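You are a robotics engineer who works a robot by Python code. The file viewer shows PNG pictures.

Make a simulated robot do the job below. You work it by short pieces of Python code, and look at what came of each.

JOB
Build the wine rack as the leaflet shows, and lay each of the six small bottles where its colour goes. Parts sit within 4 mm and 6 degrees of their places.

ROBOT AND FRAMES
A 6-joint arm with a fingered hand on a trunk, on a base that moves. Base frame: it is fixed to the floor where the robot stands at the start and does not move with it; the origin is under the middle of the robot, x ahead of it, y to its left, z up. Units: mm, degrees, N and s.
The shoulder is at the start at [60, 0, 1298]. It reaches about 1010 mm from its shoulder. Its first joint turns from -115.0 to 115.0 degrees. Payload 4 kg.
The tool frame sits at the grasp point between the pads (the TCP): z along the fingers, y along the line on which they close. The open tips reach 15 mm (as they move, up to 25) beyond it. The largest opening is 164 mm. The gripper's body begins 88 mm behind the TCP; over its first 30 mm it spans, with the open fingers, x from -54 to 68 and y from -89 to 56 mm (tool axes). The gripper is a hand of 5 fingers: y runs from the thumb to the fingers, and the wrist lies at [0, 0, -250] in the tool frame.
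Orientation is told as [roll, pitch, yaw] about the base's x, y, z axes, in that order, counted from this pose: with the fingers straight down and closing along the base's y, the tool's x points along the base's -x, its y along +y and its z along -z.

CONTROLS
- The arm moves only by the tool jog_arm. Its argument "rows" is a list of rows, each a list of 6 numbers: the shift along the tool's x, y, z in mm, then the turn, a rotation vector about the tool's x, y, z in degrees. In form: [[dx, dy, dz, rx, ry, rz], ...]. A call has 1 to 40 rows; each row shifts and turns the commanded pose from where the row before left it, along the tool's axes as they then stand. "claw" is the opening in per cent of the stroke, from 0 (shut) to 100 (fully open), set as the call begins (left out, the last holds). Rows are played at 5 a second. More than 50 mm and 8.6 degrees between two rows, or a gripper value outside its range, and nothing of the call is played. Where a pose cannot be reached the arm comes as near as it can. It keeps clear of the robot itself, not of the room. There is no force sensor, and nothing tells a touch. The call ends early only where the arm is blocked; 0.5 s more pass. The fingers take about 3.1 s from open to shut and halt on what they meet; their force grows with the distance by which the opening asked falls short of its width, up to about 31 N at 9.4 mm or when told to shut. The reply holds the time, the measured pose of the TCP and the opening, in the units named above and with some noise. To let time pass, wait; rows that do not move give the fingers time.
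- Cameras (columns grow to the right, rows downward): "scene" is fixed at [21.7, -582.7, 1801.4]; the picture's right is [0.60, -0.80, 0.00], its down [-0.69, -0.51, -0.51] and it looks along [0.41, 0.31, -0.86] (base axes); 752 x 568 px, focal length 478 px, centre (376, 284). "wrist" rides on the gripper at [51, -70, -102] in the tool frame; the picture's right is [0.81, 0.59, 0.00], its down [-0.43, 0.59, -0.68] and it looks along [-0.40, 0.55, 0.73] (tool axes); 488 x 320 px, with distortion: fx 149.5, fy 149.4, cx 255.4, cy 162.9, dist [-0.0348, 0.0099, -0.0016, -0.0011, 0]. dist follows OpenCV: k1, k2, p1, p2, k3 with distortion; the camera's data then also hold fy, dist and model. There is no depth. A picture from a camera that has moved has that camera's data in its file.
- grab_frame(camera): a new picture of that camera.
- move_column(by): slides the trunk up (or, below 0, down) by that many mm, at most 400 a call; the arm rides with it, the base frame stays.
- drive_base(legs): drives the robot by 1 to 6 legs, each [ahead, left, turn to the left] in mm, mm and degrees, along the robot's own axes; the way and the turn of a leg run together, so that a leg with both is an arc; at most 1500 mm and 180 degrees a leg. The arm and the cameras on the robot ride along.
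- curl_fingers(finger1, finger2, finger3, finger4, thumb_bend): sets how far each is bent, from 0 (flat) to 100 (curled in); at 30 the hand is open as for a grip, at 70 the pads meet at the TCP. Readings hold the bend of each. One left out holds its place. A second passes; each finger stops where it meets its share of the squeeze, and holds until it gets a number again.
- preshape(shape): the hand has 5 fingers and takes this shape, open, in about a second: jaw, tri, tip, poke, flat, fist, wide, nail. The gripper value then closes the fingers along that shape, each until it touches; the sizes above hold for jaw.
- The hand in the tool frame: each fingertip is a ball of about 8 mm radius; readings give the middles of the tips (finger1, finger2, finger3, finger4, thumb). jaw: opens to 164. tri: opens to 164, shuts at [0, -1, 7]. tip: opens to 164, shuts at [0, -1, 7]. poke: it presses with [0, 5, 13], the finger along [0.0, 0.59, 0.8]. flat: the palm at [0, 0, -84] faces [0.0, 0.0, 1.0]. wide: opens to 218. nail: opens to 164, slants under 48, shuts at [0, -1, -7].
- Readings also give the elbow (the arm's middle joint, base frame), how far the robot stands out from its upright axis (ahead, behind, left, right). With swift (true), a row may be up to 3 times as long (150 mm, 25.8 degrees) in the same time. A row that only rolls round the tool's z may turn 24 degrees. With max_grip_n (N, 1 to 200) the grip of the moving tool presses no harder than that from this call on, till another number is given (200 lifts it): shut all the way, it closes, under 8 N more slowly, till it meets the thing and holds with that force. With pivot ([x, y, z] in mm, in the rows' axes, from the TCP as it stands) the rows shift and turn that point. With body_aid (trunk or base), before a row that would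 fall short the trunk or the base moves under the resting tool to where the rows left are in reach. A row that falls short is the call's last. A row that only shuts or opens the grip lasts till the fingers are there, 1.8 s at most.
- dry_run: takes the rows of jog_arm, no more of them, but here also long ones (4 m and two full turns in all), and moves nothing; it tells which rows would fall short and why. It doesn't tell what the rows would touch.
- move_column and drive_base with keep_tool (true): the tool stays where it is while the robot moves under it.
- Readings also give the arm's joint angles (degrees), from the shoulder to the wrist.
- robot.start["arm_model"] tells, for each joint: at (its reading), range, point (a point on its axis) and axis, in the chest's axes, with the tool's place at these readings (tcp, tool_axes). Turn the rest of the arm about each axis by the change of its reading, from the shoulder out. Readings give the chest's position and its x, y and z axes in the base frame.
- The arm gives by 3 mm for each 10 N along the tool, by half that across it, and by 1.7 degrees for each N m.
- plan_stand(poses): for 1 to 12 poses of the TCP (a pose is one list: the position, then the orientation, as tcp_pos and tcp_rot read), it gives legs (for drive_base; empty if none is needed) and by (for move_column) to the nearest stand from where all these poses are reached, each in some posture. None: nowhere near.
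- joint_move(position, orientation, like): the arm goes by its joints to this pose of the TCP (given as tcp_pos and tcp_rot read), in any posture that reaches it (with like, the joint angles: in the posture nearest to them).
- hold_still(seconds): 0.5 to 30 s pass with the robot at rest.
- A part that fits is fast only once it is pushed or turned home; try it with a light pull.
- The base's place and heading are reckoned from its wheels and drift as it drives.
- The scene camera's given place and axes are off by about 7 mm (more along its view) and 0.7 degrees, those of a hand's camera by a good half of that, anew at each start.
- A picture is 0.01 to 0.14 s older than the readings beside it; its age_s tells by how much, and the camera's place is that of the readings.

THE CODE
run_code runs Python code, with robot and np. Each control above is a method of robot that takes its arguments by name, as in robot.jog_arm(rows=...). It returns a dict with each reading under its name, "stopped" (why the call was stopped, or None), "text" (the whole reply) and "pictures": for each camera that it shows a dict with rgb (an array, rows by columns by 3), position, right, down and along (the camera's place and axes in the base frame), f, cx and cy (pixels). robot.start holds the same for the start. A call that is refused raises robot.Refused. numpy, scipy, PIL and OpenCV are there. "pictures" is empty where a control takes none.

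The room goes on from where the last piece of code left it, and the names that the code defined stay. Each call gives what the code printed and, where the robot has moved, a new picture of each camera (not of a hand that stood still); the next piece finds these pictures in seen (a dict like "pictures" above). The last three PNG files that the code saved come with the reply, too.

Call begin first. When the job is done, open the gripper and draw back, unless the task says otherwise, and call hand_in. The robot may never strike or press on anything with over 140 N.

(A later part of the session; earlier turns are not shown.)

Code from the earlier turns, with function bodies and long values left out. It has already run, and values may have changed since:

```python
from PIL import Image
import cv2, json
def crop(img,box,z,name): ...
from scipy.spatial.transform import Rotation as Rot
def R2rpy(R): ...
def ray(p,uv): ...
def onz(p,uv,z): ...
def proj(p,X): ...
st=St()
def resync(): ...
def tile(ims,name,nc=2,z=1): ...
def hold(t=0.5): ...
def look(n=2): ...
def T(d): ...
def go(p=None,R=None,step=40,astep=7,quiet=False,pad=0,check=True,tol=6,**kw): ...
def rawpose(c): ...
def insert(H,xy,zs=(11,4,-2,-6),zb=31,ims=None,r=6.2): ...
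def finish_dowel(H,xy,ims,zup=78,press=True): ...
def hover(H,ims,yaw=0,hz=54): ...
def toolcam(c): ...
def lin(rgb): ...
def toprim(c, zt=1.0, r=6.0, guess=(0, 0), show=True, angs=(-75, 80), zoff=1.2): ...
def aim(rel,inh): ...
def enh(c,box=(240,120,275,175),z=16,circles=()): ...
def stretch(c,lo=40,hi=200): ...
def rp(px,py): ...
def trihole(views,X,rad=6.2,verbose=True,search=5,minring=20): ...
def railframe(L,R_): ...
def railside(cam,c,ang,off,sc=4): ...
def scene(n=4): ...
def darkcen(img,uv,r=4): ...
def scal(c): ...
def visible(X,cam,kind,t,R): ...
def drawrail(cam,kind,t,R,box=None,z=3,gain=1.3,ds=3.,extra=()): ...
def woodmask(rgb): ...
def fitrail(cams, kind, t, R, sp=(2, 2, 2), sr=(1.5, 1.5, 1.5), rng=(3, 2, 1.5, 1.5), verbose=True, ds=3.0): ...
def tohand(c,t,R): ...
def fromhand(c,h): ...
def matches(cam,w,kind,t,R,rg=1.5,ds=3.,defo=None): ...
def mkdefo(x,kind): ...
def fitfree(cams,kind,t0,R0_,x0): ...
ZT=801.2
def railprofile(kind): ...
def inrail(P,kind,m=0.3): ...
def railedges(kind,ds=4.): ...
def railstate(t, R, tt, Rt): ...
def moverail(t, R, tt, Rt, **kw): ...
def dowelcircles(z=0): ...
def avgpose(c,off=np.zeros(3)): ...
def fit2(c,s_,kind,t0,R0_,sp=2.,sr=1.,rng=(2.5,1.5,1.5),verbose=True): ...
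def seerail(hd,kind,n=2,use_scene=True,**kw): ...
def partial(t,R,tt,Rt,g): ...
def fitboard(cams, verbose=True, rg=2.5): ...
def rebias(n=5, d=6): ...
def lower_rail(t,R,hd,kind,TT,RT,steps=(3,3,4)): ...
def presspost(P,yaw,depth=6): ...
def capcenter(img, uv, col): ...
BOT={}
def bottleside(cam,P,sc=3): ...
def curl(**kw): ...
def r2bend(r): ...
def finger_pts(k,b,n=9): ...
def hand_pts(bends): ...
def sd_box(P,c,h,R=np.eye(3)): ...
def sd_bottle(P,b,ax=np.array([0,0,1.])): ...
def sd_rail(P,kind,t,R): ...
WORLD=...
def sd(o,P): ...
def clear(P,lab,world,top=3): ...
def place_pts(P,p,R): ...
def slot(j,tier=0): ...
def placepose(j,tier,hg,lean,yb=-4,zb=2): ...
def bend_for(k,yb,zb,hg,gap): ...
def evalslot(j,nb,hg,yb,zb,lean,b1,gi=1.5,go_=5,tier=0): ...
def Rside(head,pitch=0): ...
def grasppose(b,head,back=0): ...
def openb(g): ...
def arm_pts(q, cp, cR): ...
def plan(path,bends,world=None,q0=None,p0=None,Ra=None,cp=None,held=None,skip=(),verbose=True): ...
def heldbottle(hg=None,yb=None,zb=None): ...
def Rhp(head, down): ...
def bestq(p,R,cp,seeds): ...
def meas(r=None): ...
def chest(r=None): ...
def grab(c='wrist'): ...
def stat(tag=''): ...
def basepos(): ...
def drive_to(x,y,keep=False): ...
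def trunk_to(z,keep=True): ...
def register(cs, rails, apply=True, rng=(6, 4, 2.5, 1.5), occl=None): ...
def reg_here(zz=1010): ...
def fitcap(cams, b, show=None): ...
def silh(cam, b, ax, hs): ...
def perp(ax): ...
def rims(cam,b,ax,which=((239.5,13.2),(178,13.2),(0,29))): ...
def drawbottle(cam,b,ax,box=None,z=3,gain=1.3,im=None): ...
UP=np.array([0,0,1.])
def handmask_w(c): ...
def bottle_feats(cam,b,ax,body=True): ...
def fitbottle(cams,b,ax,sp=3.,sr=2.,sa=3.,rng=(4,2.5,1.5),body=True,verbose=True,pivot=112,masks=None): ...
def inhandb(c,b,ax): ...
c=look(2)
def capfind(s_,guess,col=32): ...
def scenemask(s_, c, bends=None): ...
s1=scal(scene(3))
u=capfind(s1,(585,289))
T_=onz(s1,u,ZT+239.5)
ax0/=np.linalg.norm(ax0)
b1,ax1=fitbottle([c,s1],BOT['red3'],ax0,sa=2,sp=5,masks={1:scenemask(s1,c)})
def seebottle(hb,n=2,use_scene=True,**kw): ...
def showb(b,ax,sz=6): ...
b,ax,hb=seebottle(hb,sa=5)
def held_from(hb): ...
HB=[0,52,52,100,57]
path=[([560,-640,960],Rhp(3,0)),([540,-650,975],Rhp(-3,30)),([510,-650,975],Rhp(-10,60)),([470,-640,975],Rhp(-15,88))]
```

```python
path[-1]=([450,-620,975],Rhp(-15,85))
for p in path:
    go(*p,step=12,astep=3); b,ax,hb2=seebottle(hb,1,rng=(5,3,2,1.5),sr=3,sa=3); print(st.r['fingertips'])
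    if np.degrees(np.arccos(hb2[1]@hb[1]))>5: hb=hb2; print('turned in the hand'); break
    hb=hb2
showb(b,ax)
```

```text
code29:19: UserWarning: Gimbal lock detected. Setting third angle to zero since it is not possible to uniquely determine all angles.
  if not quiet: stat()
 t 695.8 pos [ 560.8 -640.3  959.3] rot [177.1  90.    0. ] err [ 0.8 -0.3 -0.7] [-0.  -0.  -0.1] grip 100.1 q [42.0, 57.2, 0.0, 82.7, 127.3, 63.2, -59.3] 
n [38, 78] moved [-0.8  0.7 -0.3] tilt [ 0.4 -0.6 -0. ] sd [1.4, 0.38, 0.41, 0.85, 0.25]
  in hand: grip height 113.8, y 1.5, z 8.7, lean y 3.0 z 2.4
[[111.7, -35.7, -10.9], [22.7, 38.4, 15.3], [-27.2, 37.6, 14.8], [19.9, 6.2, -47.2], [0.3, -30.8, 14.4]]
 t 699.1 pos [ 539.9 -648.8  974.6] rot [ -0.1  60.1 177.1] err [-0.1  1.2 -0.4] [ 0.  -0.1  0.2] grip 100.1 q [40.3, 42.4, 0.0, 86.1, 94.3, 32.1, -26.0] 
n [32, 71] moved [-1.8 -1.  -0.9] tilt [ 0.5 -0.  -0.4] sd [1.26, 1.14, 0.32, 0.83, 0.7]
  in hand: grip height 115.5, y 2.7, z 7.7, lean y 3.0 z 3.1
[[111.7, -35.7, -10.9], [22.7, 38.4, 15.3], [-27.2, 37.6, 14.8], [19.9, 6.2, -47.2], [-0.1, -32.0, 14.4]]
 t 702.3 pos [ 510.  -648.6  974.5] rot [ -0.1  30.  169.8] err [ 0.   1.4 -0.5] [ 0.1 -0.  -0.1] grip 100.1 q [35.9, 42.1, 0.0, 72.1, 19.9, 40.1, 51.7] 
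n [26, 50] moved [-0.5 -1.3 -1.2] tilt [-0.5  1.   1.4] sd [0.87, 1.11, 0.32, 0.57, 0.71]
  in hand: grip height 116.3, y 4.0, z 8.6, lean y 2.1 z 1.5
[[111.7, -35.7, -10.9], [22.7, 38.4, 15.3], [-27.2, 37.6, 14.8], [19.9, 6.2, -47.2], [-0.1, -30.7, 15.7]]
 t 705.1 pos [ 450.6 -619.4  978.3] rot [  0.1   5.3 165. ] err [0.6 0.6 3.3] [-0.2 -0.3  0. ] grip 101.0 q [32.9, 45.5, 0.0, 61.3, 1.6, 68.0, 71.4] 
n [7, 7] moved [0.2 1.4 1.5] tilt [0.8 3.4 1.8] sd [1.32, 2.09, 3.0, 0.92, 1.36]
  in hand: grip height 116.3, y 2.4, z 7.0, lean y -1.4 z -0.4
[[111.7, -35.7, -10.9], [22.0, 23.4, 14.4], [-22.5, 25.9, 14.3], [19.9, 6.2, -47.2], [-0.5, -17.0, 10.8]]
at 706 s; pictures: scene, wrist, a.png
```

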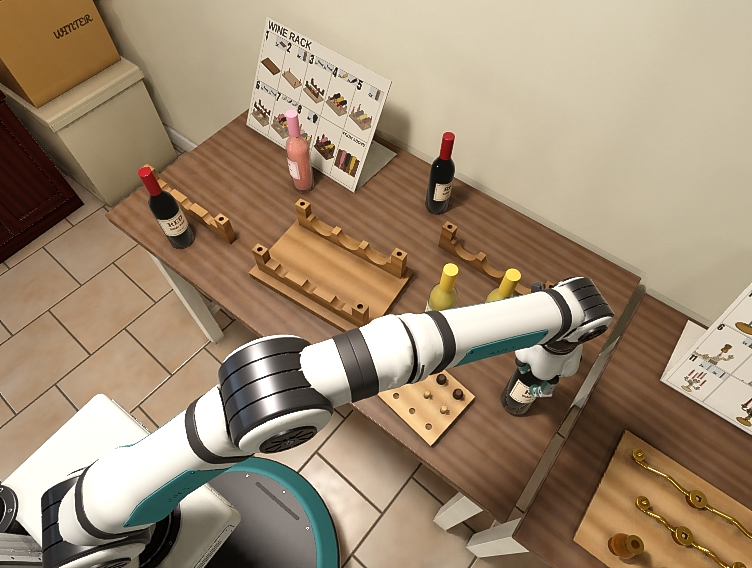

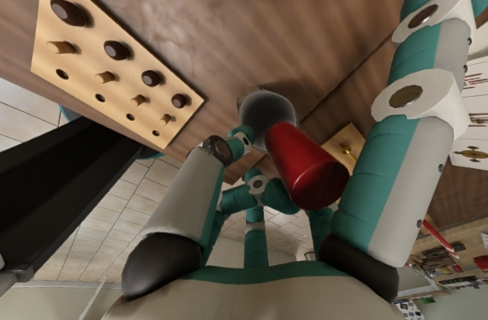

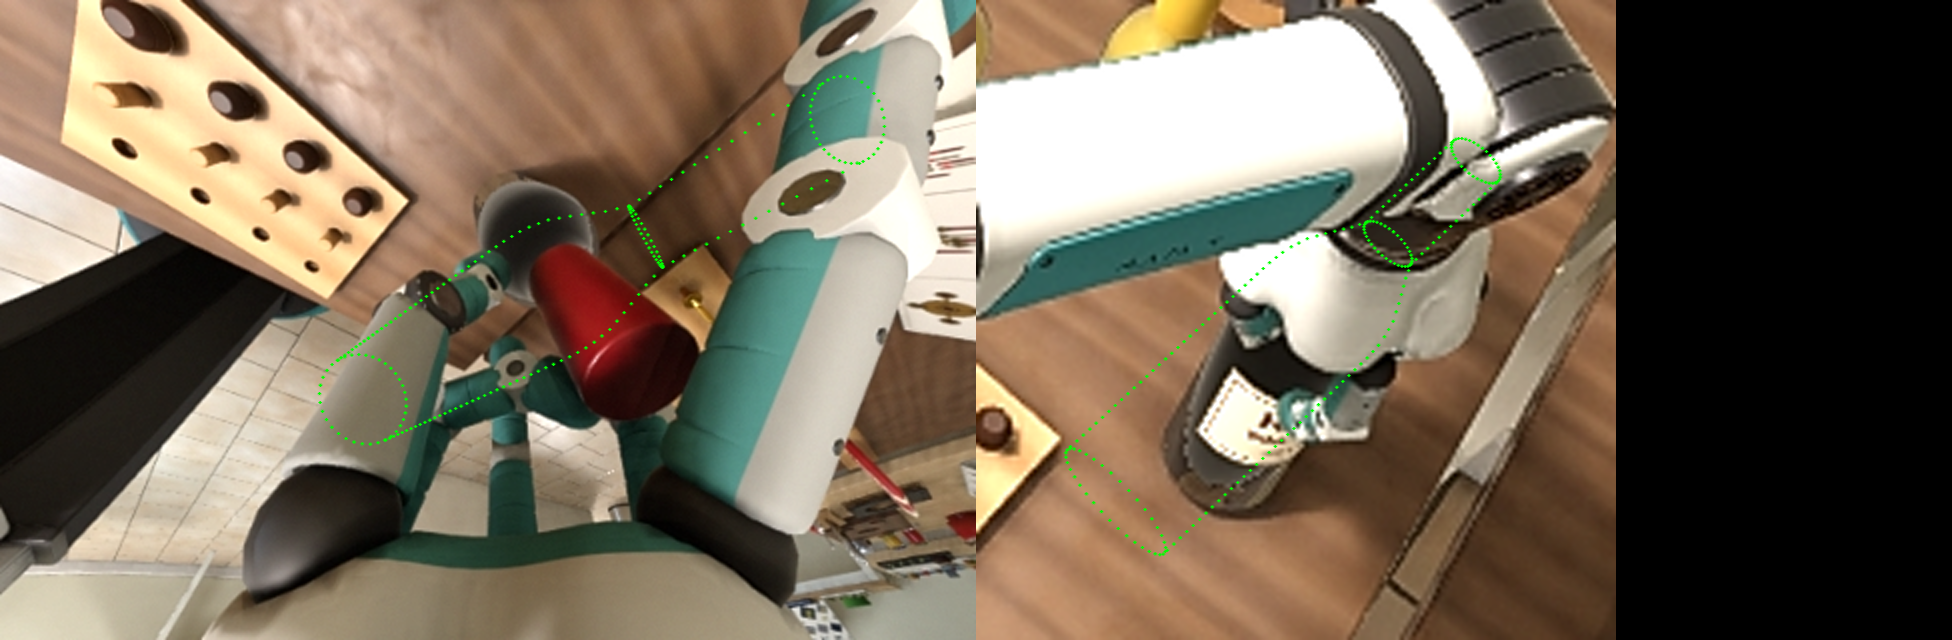

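```python
c=look(2); s1=scal(scene(3)); print(st.r['bend'],c['tips'],c['tp'])
foot=onz(s1,(517.5,401),ZT); print('foot',foot)
o,v=ray(c,(320,186)); 
for d in np.arange(40,90,1.):
    T_=o+v*d
    if np.linalg.norm(T_-foot)<239.5: break
print(T_,d)
ax0=(T_-foot)/np.linalg.norm(T_-foot); print(ax0*57.3)
st.c,st.s=c,s1
tile([drawbottle(c,foot,ax0,z=2),drawbottle(s1,foot,ax0,box=(470,320,600,440),z=6)],'a.png')
crop(c['rgb'],(200,60,400,240),5,'b.png')
```

```text
[0.0, 56.0, 55.0, 100.0, 70.0] [[111.7 -35.7 -10.9]
 [ 22.   23.4  14.4]
 [-22.5  25.9  14.3]
 [ 19.9   6.2 -47.2]
 [ -0.5 -17.   10.8]] [ 450.3 -619.5  979.5]
foot [ 455.5 -637.7  801.2]
[ 487.9 -622.9 1037.7] 79.0
[ 7.8  3.6 56.7]
at 706 s; pictures: scene, wrist, a.png, b.png
```

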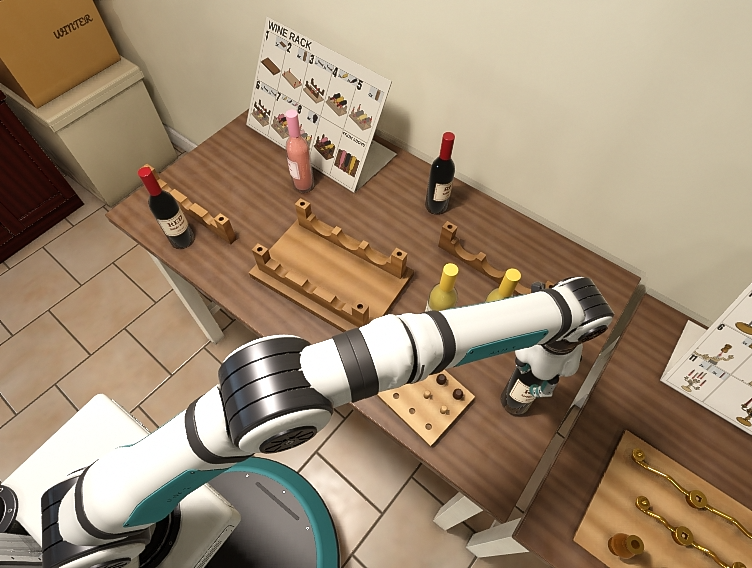

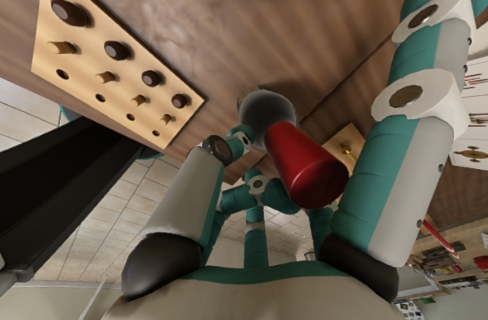

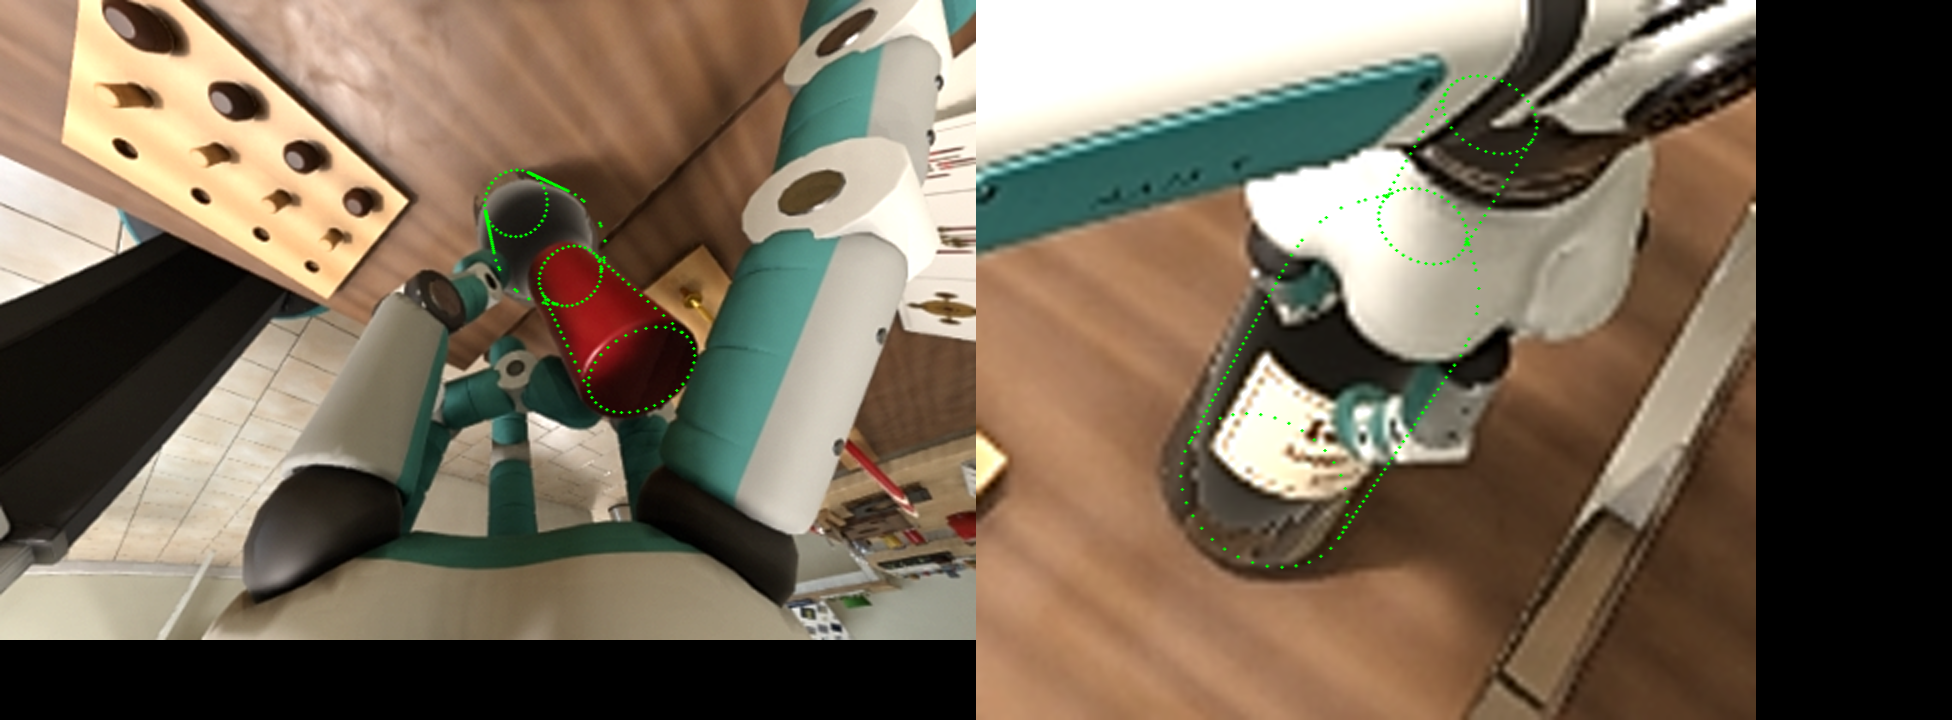

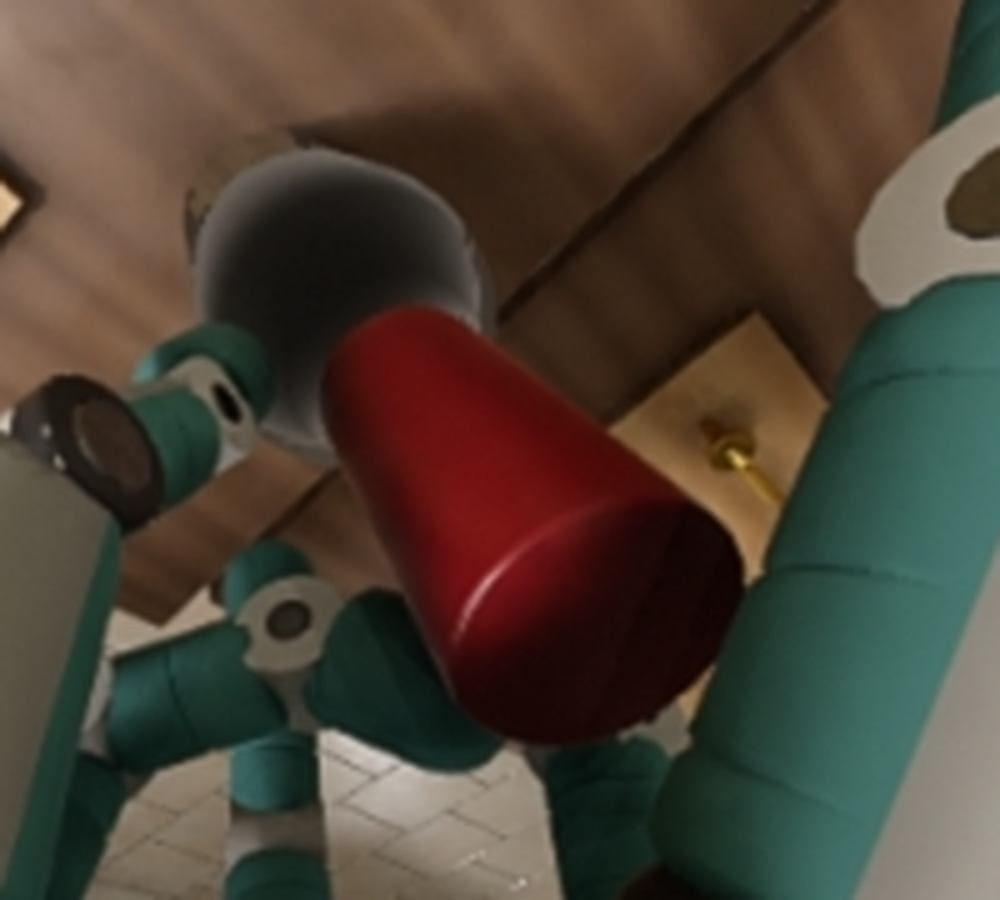

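```python
foot=onz(s1,(515,401.5),ZT+4); print(foot); ax0=(T_+[0,0,3]-foot);ax0/=np.linalg.norm(ax0)
b,ax=fitbottle([c,s1],foot,ax0,masks={1:scenemask(s1,c)},sp=5,sr=3,sa=3,rng=(5,4,3,2,1.5)); print(b,ax*57.3); 
hp=c['tR'].T@(b-c['tp']);ha=c['tR'].T@ax
for k,t_ in enumerate(c['tips']): print(k,sd_bottle(t_[None],hp,ha)-8)
tile([drawbottle(c,b,ax,box=(200,60,400,240),z=4),drawbottle(s1,b,ax,box=(470,320,600,440),z=6)],'a.png')
```

```text
[ 449.6 -633.8  805.2]
n [98, 26] moved [0.6 4.3 2.4] tilt [ 0.7  1.7 -0.2] sd [0.2, 0.23, 0.28, 0.11, 0.16]
[ 448.9 -632.8  808.1] [ 9.9  4.3 56.3]
0 [61.]
1 [-1.6]
2 [19.7]
3 [5.8]
4 [-1.6]
at 706 s; pictures: a.png
```

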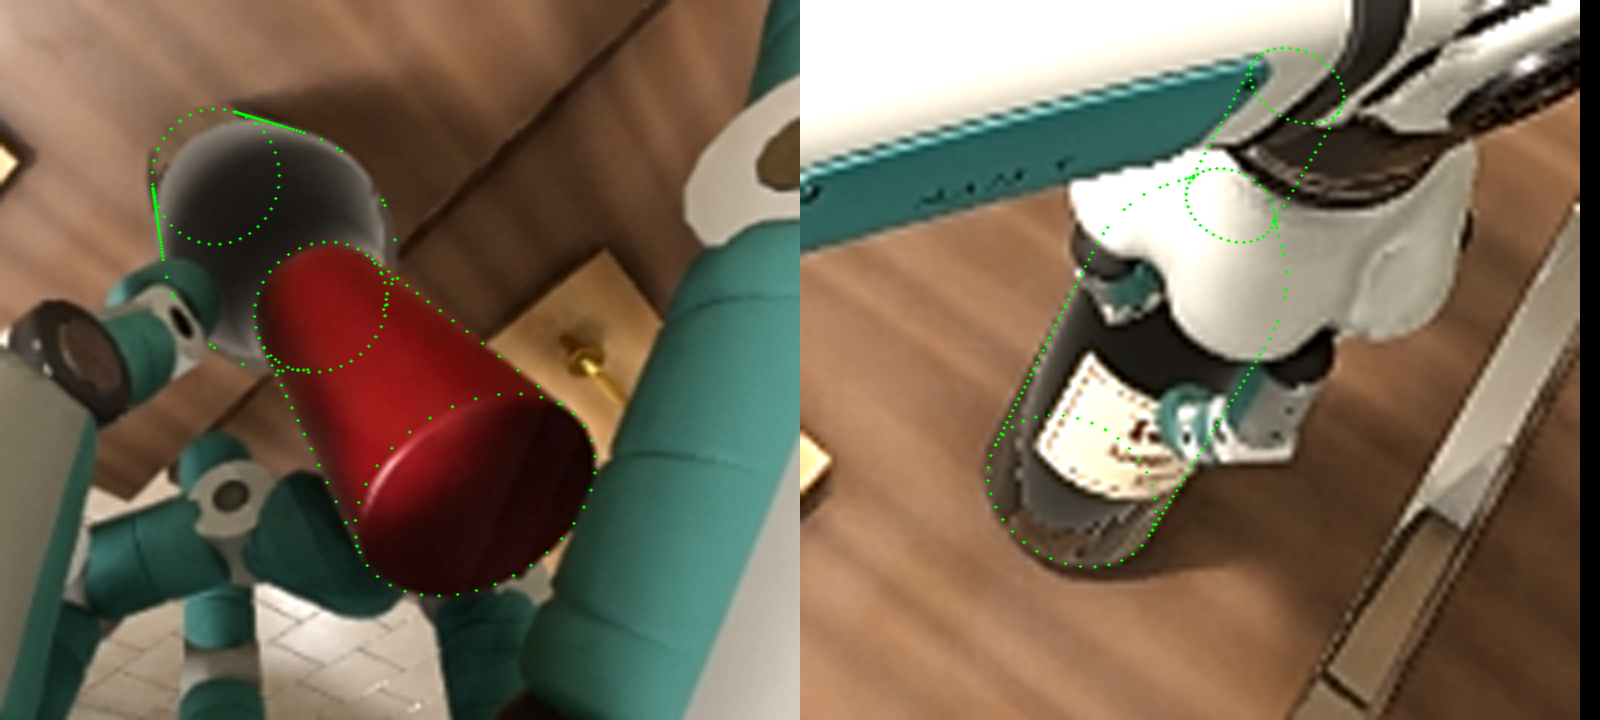

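```python
def rot_about(piv,rv,**kw):
    E=Rot.from_rotvec(rv,degrees=True).as_matrix(); return go(piv+E@(st.p-piv),E@st.R,**kw)
for frac in (.5,1.):
    d=ax*[1,1,0]; tilt=np.degrees(np.arcsin(np.linalg.norm(d))); d/=np.linalg.norm(d); piv=b+d*28; piv[2]=ZT
    rv=np.cross(d,UP)*tilt*frac; E=Rot.from_rotvec(rv,degrees=True).as_matrix()
    rot_about(piv,rv,step=2.5,astep=1,tol=9)
    c=look(2); s1=scal(scene(3)); b,ax=fitbottle([c,s1],piv+E@(b-piv),E@ax,masks={1:scenemask(s1,c)},sp=5,sr=3,sa=2,rng=(5,4,3,2,1.5)); print(b,ax*57.3,c['tips'].ravel())
tile([drawbottle(c,b,ax,box=(200,60,400,240),z=4),drawbottle(s1,b,ax,box=(470,320,600,440),z=6)],'a.png')
```

```text
t 707.9 pos [ 436.2 -627.3  976.8] rot [ -3.2   9.4 164.7] err [ 1.1 -0.7  4.6] [-0.3 -0.1  0.1] grip 100.7 q [35.7, 41.5, 0.0, 68.6, 7.0, 62.3, 66.4] 
n [91, 6] moved [ 0.2 -0.4 -0.1] tilt [ 0.1 -0.2 -0. ] sd [0.24, 0.28, 0.34, 0.15, 0.2]
[ 448.4 -633.1  805.3] [ 5.1  2.  57. ] [111.7 -35.7 -10.9  21.   23.1  13.7 -22.5  25.9  14.3  19.9   6.2 -47.2   0.6 -18.   11. ]
 t 710.3 pos [ 419.5 -633.   972.7] rot [ -6.7  13.8 164.1] err [-0.7 -0.5  4.9] [-0.2 -0.2  0.2] grip 100.6 q [38.8, 38.5, 0.0, 75.1, 13.8, 57.0, 59.7] 
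n [105, 0] moved [ 0.1 -1.   1.3] tilt [-0.1  1.6 -0. ] sd [0.24, 0.26, 0.27, 0.14, 0.18]
[ 448.5 -637.3  803.9] [-0.1  1.6 57.3] [111.7 -35.7 -10.9  22.5  21.2  14.4 -22.5  25.9  14.3  19.9   6.2 -47.2   0.  -17.9  12.4]
at 711 s; pictures: scene, wrist, a.png
```

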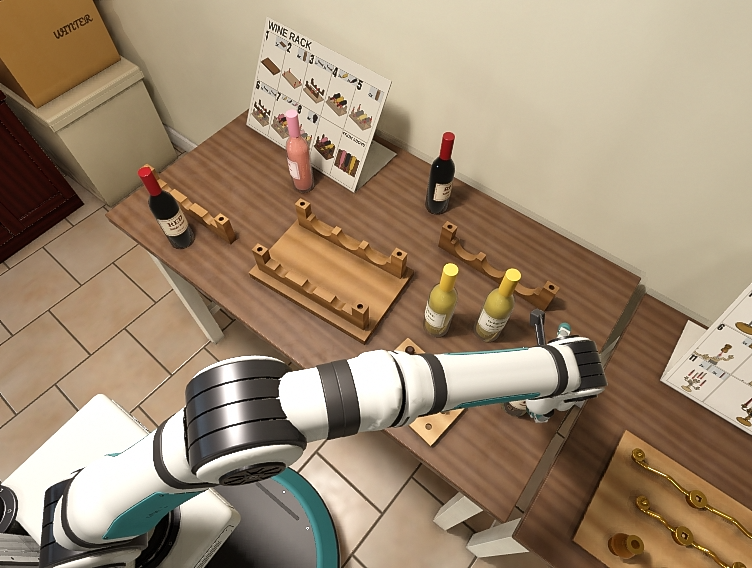

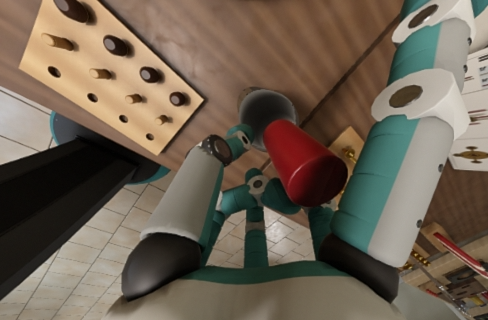

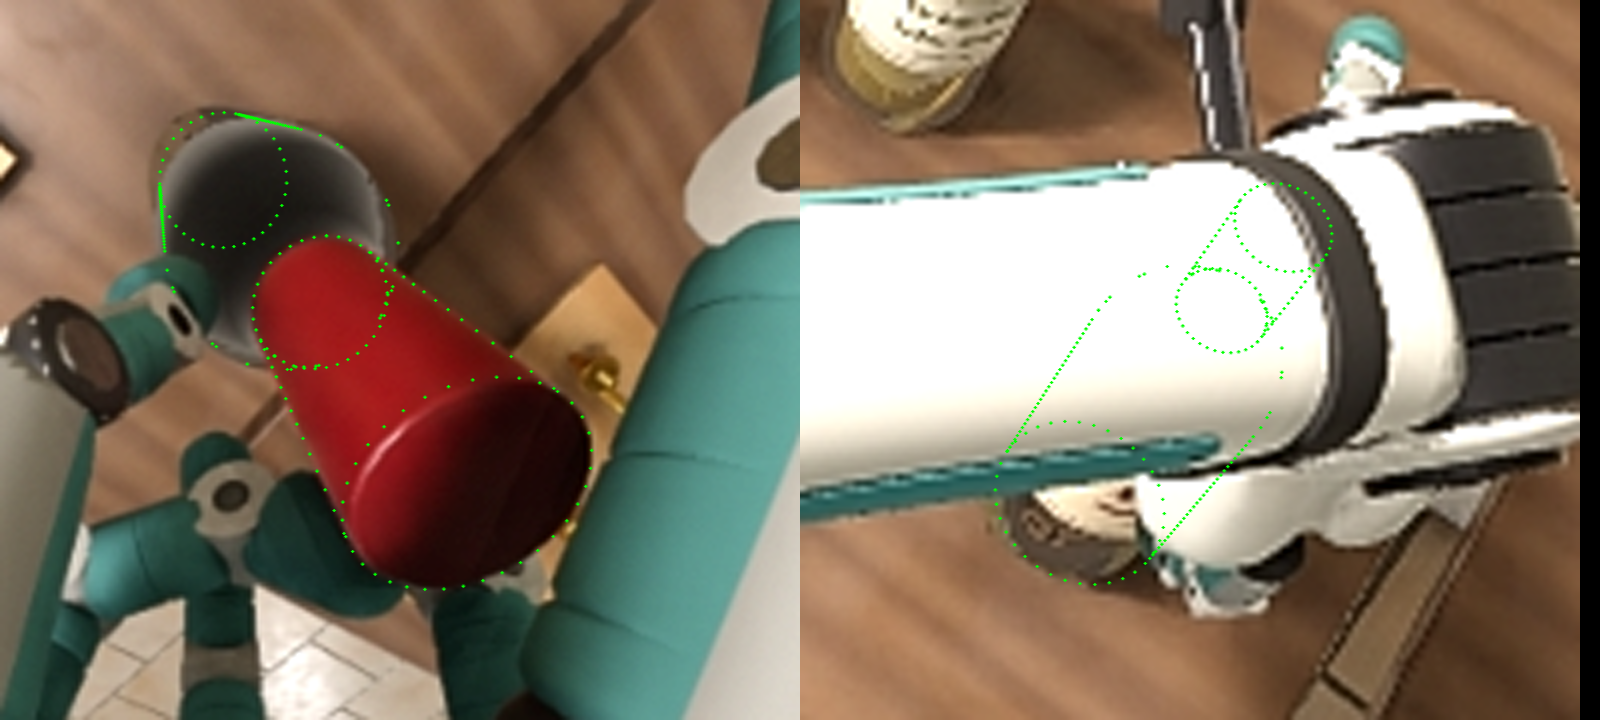

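```python
import inspect
from PIL import Image
w=robot.grab_frame(camera='wrist')['pictures']['wrist']['rgb']; s_=robot.grab_frame(camera='scene')['pictures']['scene']['rgb']
Image.fromarray(w).resize((1220,800),Image.LANCZOS).save('w.png'); Image.fromarray(s_).resize((1504,1136),Image.LANCZOS).save('s.png')
```

```text
at 711 s; pictures: w.png, s.png
```

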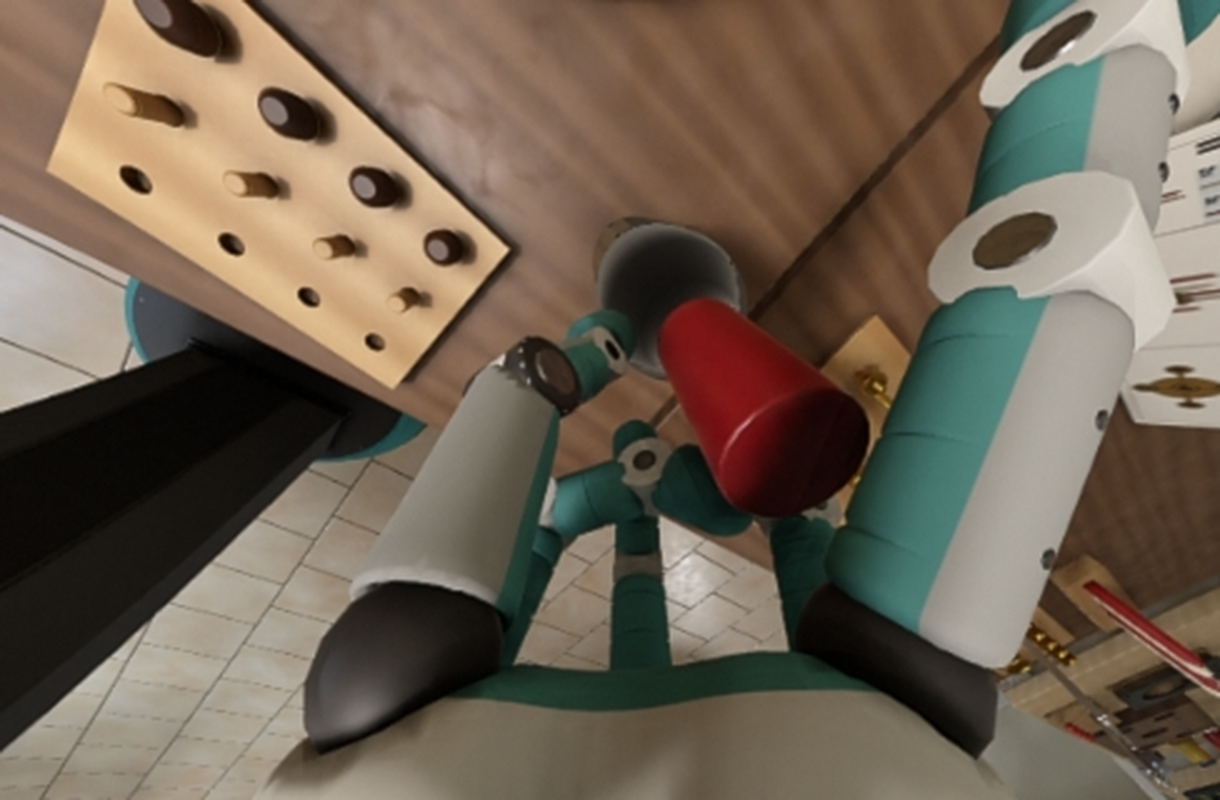

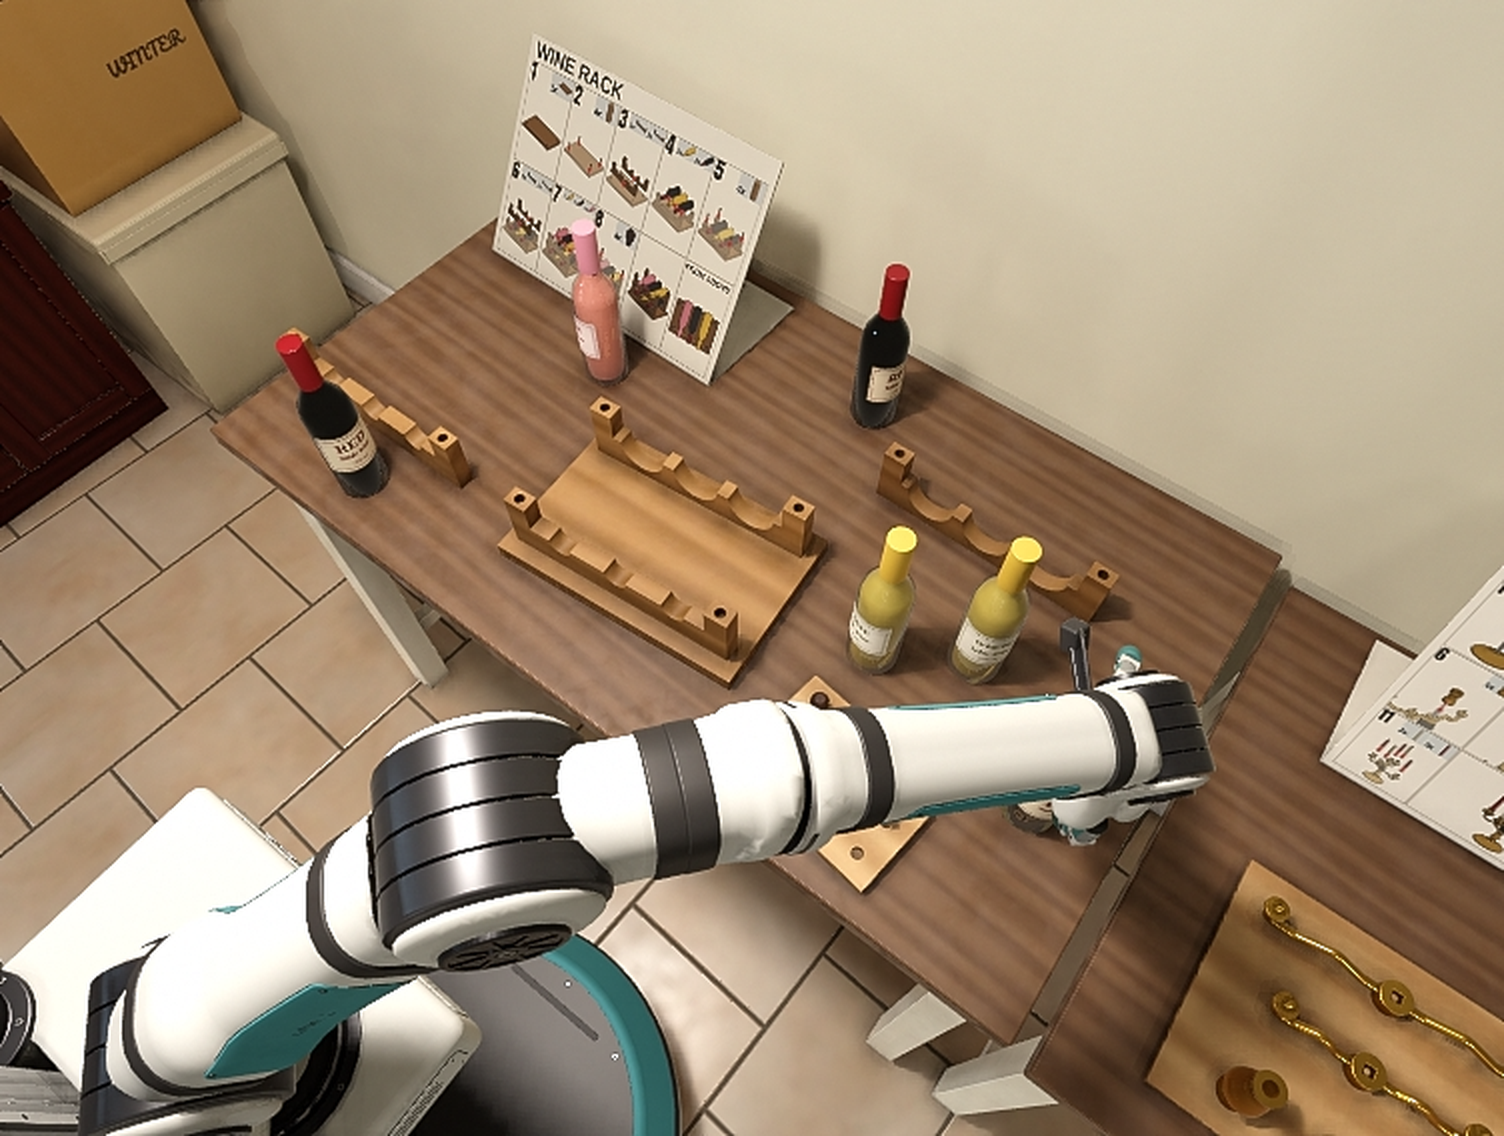

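```python
np.set_printoptions(suppress=True,precision=1,linewidth=160)
print(b,ax*100)
pm,Rm=meas(); print(pm,st.p, R2rpy(Rm),R2rpy(st.R))
for h in (160,170,180,200,220,239): print(h, Rm.T@(b+ax*h-pm))
Wb={'red3':('bottle',b,ax)}
for bd in ([0,57,55,100,70],[0,50,50,100,60],[0,40,40,100,50],[0,30,30,100,30]):
    P,lab=hand_pts(bd); print(bd,clear(place_pts(P,pm,Rm),lab,Wb,top=7))
P,lab=hand_pts([0,40,40,100,45])
for dz in (0,5,10,20,30,40,60,80): print(dz,clear(place_pts(P,pm+[0,0,dz],Rm),lab,Wb,top=4))
```

```text
[ 448.5 -637.3  803.9] [ -0.2   2.8 100. ]
[ 419.4 -633.3  972.7] [ 420.1 -632.5  967.8] [ -6.7  13.8 164.1] [ -6.8  13.5 163.9]
160 [24.6 -6.6 16.1]
170 [26.9 -8.   6.4]
180 [29.2 -9.4 -3.2]
200 [ 33.8 -12.2 -22.5]
220 [ 38.3 -15.  -41.7]
239 [ 42.7 -17.7 -60.1]
[0, 57, 55, 100, 70] [(-2.4, 'th', 'red3'), (6.4, 'f2', 'red3'), (7.4, 'f4', 'red3'), (8.7, 'f1', 'red3'), (20.9, 'palm', 'red3'), (26.6, 'f3', 'red3'), (44.5, 'cam', 'red3')]
[0, 50, 50, 100, 60] [(5.5, 'th', 'red3'), (7.4, 'f4', 'red3'), (8.7, 'f1', 'red3'), (17.0, 'f2', 'red3'), (20.9, 'palm', 'red3'), (35.6, 'f3', 'red3'), (44.5, 'cam', 'red3')]
[0, 40, 40, 100, 50] [(7.4, 'f4', 'red3'), (8.7, 'f1', 'red3'), (20.9, 'palm', 'red3'), (21.1, 'th', 'red3'), (33.8, 'f2', 'red3'), (44.5, 'cam', 'red3'), (53.5, 'f3', 'red3')]
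[0, 30, 30, 100, 30] [(7.4, 'f4', 'red3'), (8.7, 'f1', 'red3'), (20.9, 'palm', 'red3'), (37.0, 'th', 'red3'), (42.5, 'f2', 'red3'), (44.5, 'cam', 'red3'), (63.2, 'wrist', 'red3')]
0 [(7.4, 'f4', 'red3'), (8.7, 'f1', 'red3'), (20.9, 'palm', 'red3'), (29.6, 'th', 'red3')]
5 [(7.4, 'f4', 'red3'), (13.0, 'f1', 'red3'), (25.9, 'palm', 'red3'), (31.5, 'th', 'red3')]
10 [(7.5, 'f4', 'red3'), (17.5, 'f1', 'red3'), (30.9, 'palm', 'red3'), (33.6, 'th', 'red3')]
20 [(7.7, 'f4', 'red3'), (26.5, 'f1', 'red3'), (36.1, 'th', 'red3'), (40.7, 'palm', 'red3')]
30 [(9.9, 'f4', 'red3'), (35.7, 'f1', 'red3'), (35.8, 'th', 'red3'), (44.8, 'f2', 'red3')]
40 [(16.4, 'f4', 'red3'), (35.5, 'th', 'red3'), (44.6, 'f1', 'red3'), (45.0, 'f2', 'red3')]
60 [(32.9, 'f4', 'red3'), (34.9, 'th', 'red3'), (45.6, 'f2', 'red3'), (58.9, 'f1', 'red3')]
80 [(35.7, 'th', 'red3'), (46.3, 'f2', 'red3'), (50.8, 'f4', 'red3'), (69.4, 'f3', 'red3')]
at 711 s; pictures: none, as the robot has not moved
```

```python
go(st.p+[0,0,2.5],quiet=True,tol=9); print(st.r['tcp_pos'],st.r['bend'])
for f2,th in ((56,66),(53,62),(48,56),(40,46)):
    r=curl(finger2=f2,finger3=f2,thumb_bend=th); print(r['tcp_pos'],r['bend'])
hold(1); print(st.r['tcp_pos'],st.r['bend'])
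c=look(2); b,ax=fitbottle([c],np.array([448.5,-635,801.2]),np.array([0,0,1.]),sp=3,sr=1,sa=1); print(b,ax*100)
Image.fromarray(drawbottle(c,b,ax,z=3)).save('a.png')
```

```text
[420.9, -630.2, 973.2] [0.0, 57.0, 55.0, 100.0, 70.0]
[421.6, -631.0, 969.5] [0.0, 55.0, 56.0, 100.0, 66.0]
[422.1, -630.9, 969.0] [0.0, 53.0, 53.0, 100.0, 62.0]
[422.1, -631.0, 969.0] [0.0, 48.0, 48.0, 100.0, 56.0]
[422.1, -631.0, 969.0] [0.0, 40.0, 40.0, 100.0, 46.0]
[422.1, -631.0, 969.0] [0.0, 40.0, 40.0, 100.0, 46.0]
n [99] moved [1.  1.7 1.5] tilt [-0.2  1.4 -0. ] sd [0.22, 0.25, 0.24, 0.14, 0.18]
[ 449.8 -636.   802.7] [ -0.3   2.4 100. ]
at 718 s; pictures: scene, wrist, a.png
```

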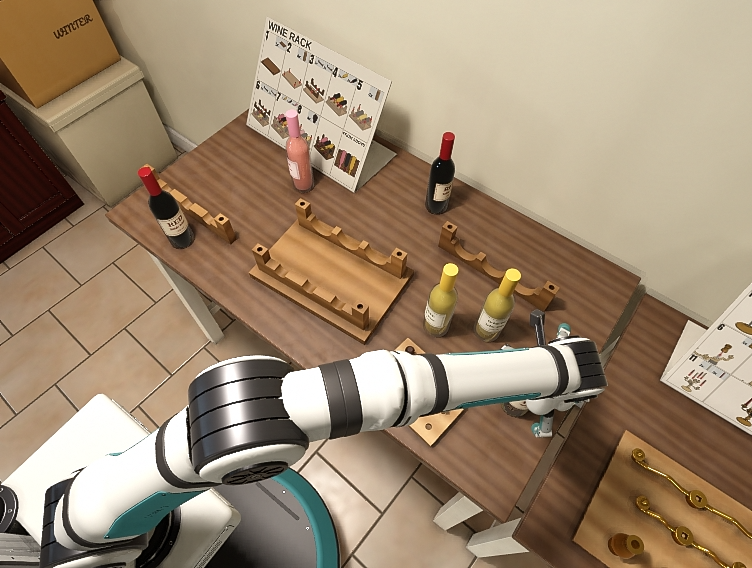

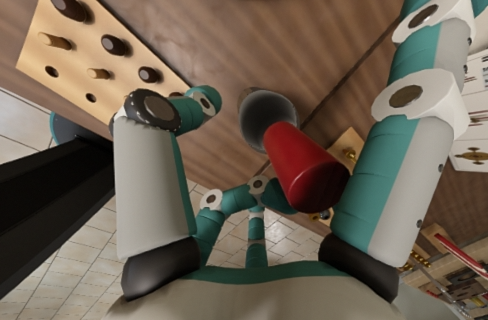

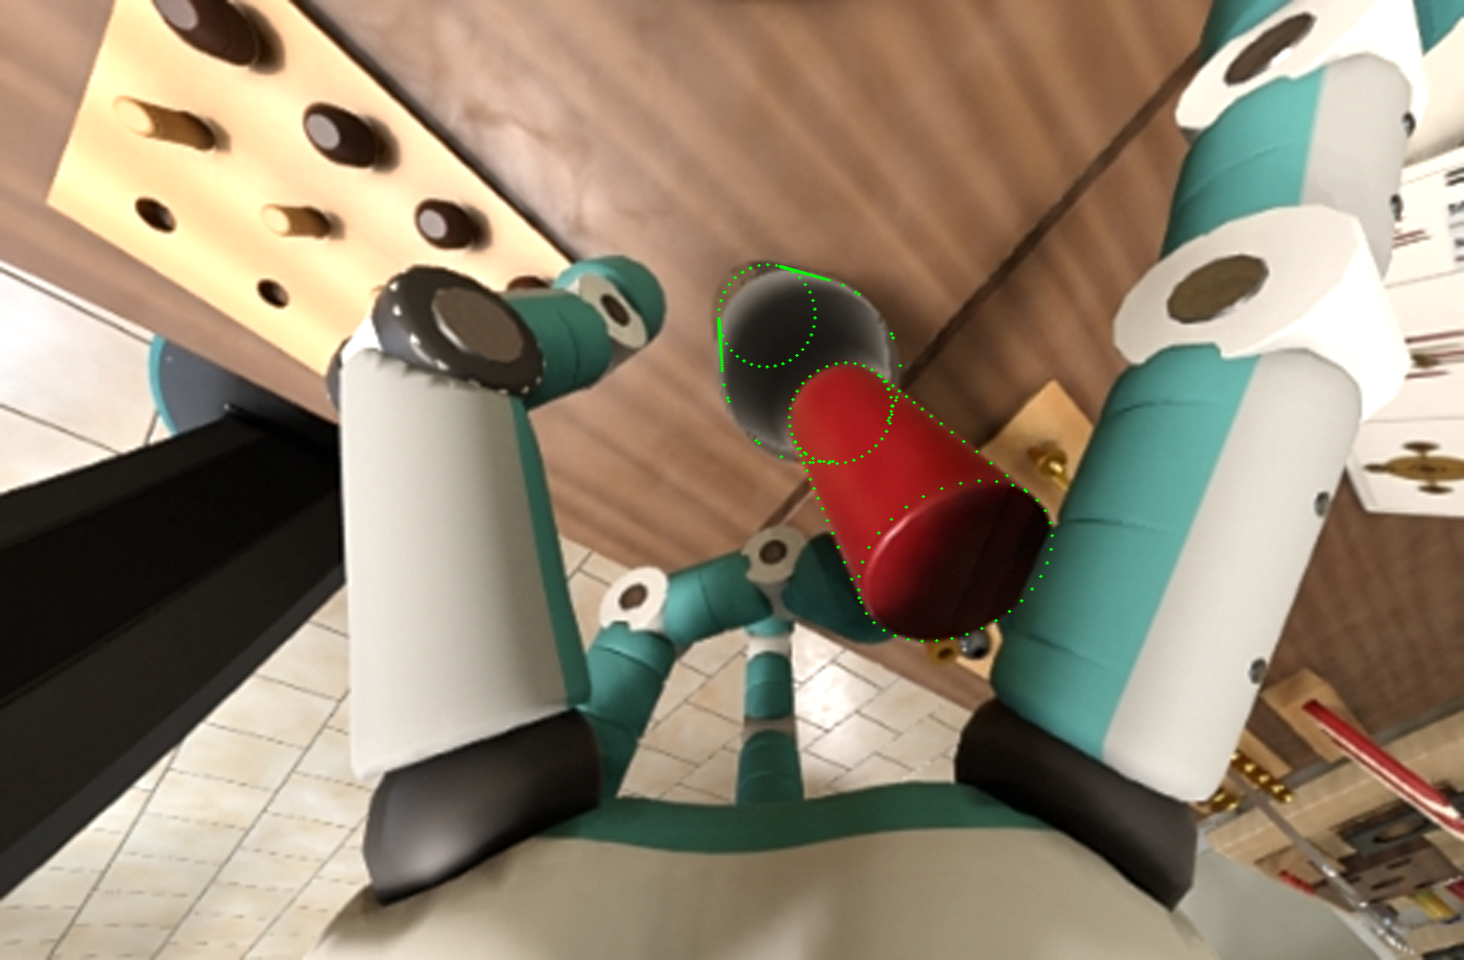

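```python
WORLD['red3']=('bottle',b-ax*1.5,ax)
resync()
plan([(st.p+[0,0,10],st.R),(st.p+[0,0,110],st.R)],[0,40,40,100,46])
go(st.p+[0,0,12],step=4); c1=look(2); b1,ax1=fitbottle([c1],b,ax,sp=3,sr=1,sa=1); print(b1,ax1*100)
go(st.p+[0,0,100],step=12); c2=look(2); s2=scal(scene(3))
b2,ax2=fitbottle([c1,c2],b,ax,sp=3,sr=1,sa=1); print(b2,ax2*100)
Image.fromarray(drawbottle(c2,b2,ax2,z=3)).save('a.png')
```

```text
[ 421.4 -632.6  979. ] q [39. 38. 74. 14. 58. 60.] margin 23 (j6) err 0.0 dq 1 (6.4, 'f4', 'red3')
[ 421.4 -632.6 1079. ] q [39. 35. 66. 12. 70. 63.] margin 11 (j6) err 0.0 dq 3 (8.5, 'f4', 'red3')
 t 718.9 pos [ 421.4 -632.1  980.6] rot [ -6.7  13.7 164.2] err [ 0.   0.5 -0.4] [0. 0. 0.] grip 99.9 q [38.8, 38.2, 0.0, 74.1, 13.6, 58.3, 60.0] 
n [99] moved [-0.4 -0.7  0.2] tilt [-0.1  0.4 -0. ] sd [0.25, 0.26, 0.35, 0.15, 0.18]
[ 449.5 -637.6  802.9] [-0.4  3.2 99.9]
 t 721.6 pos [ 420.6 -632.6 1082. ] rot [ -6.7  13.7 164.2] err [-0.8  0.   1. ] [0. 0. 0.] grip 99.9 q [38.8, 34.5, 0.0, 65.7, 12.2, 70.2, 63.0] 
n [100, 107] moved [-0.8 -1.2  0.2] tilt [ 0.1  0.6 -0. ] sd [0.19, 0.23, 0.3, 0.11, 0.15]
[ 448.7 -638.4  802.9] [-0.1  3.5 99.9]
at 722 s; pictures: scene, wrist, a.png
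```

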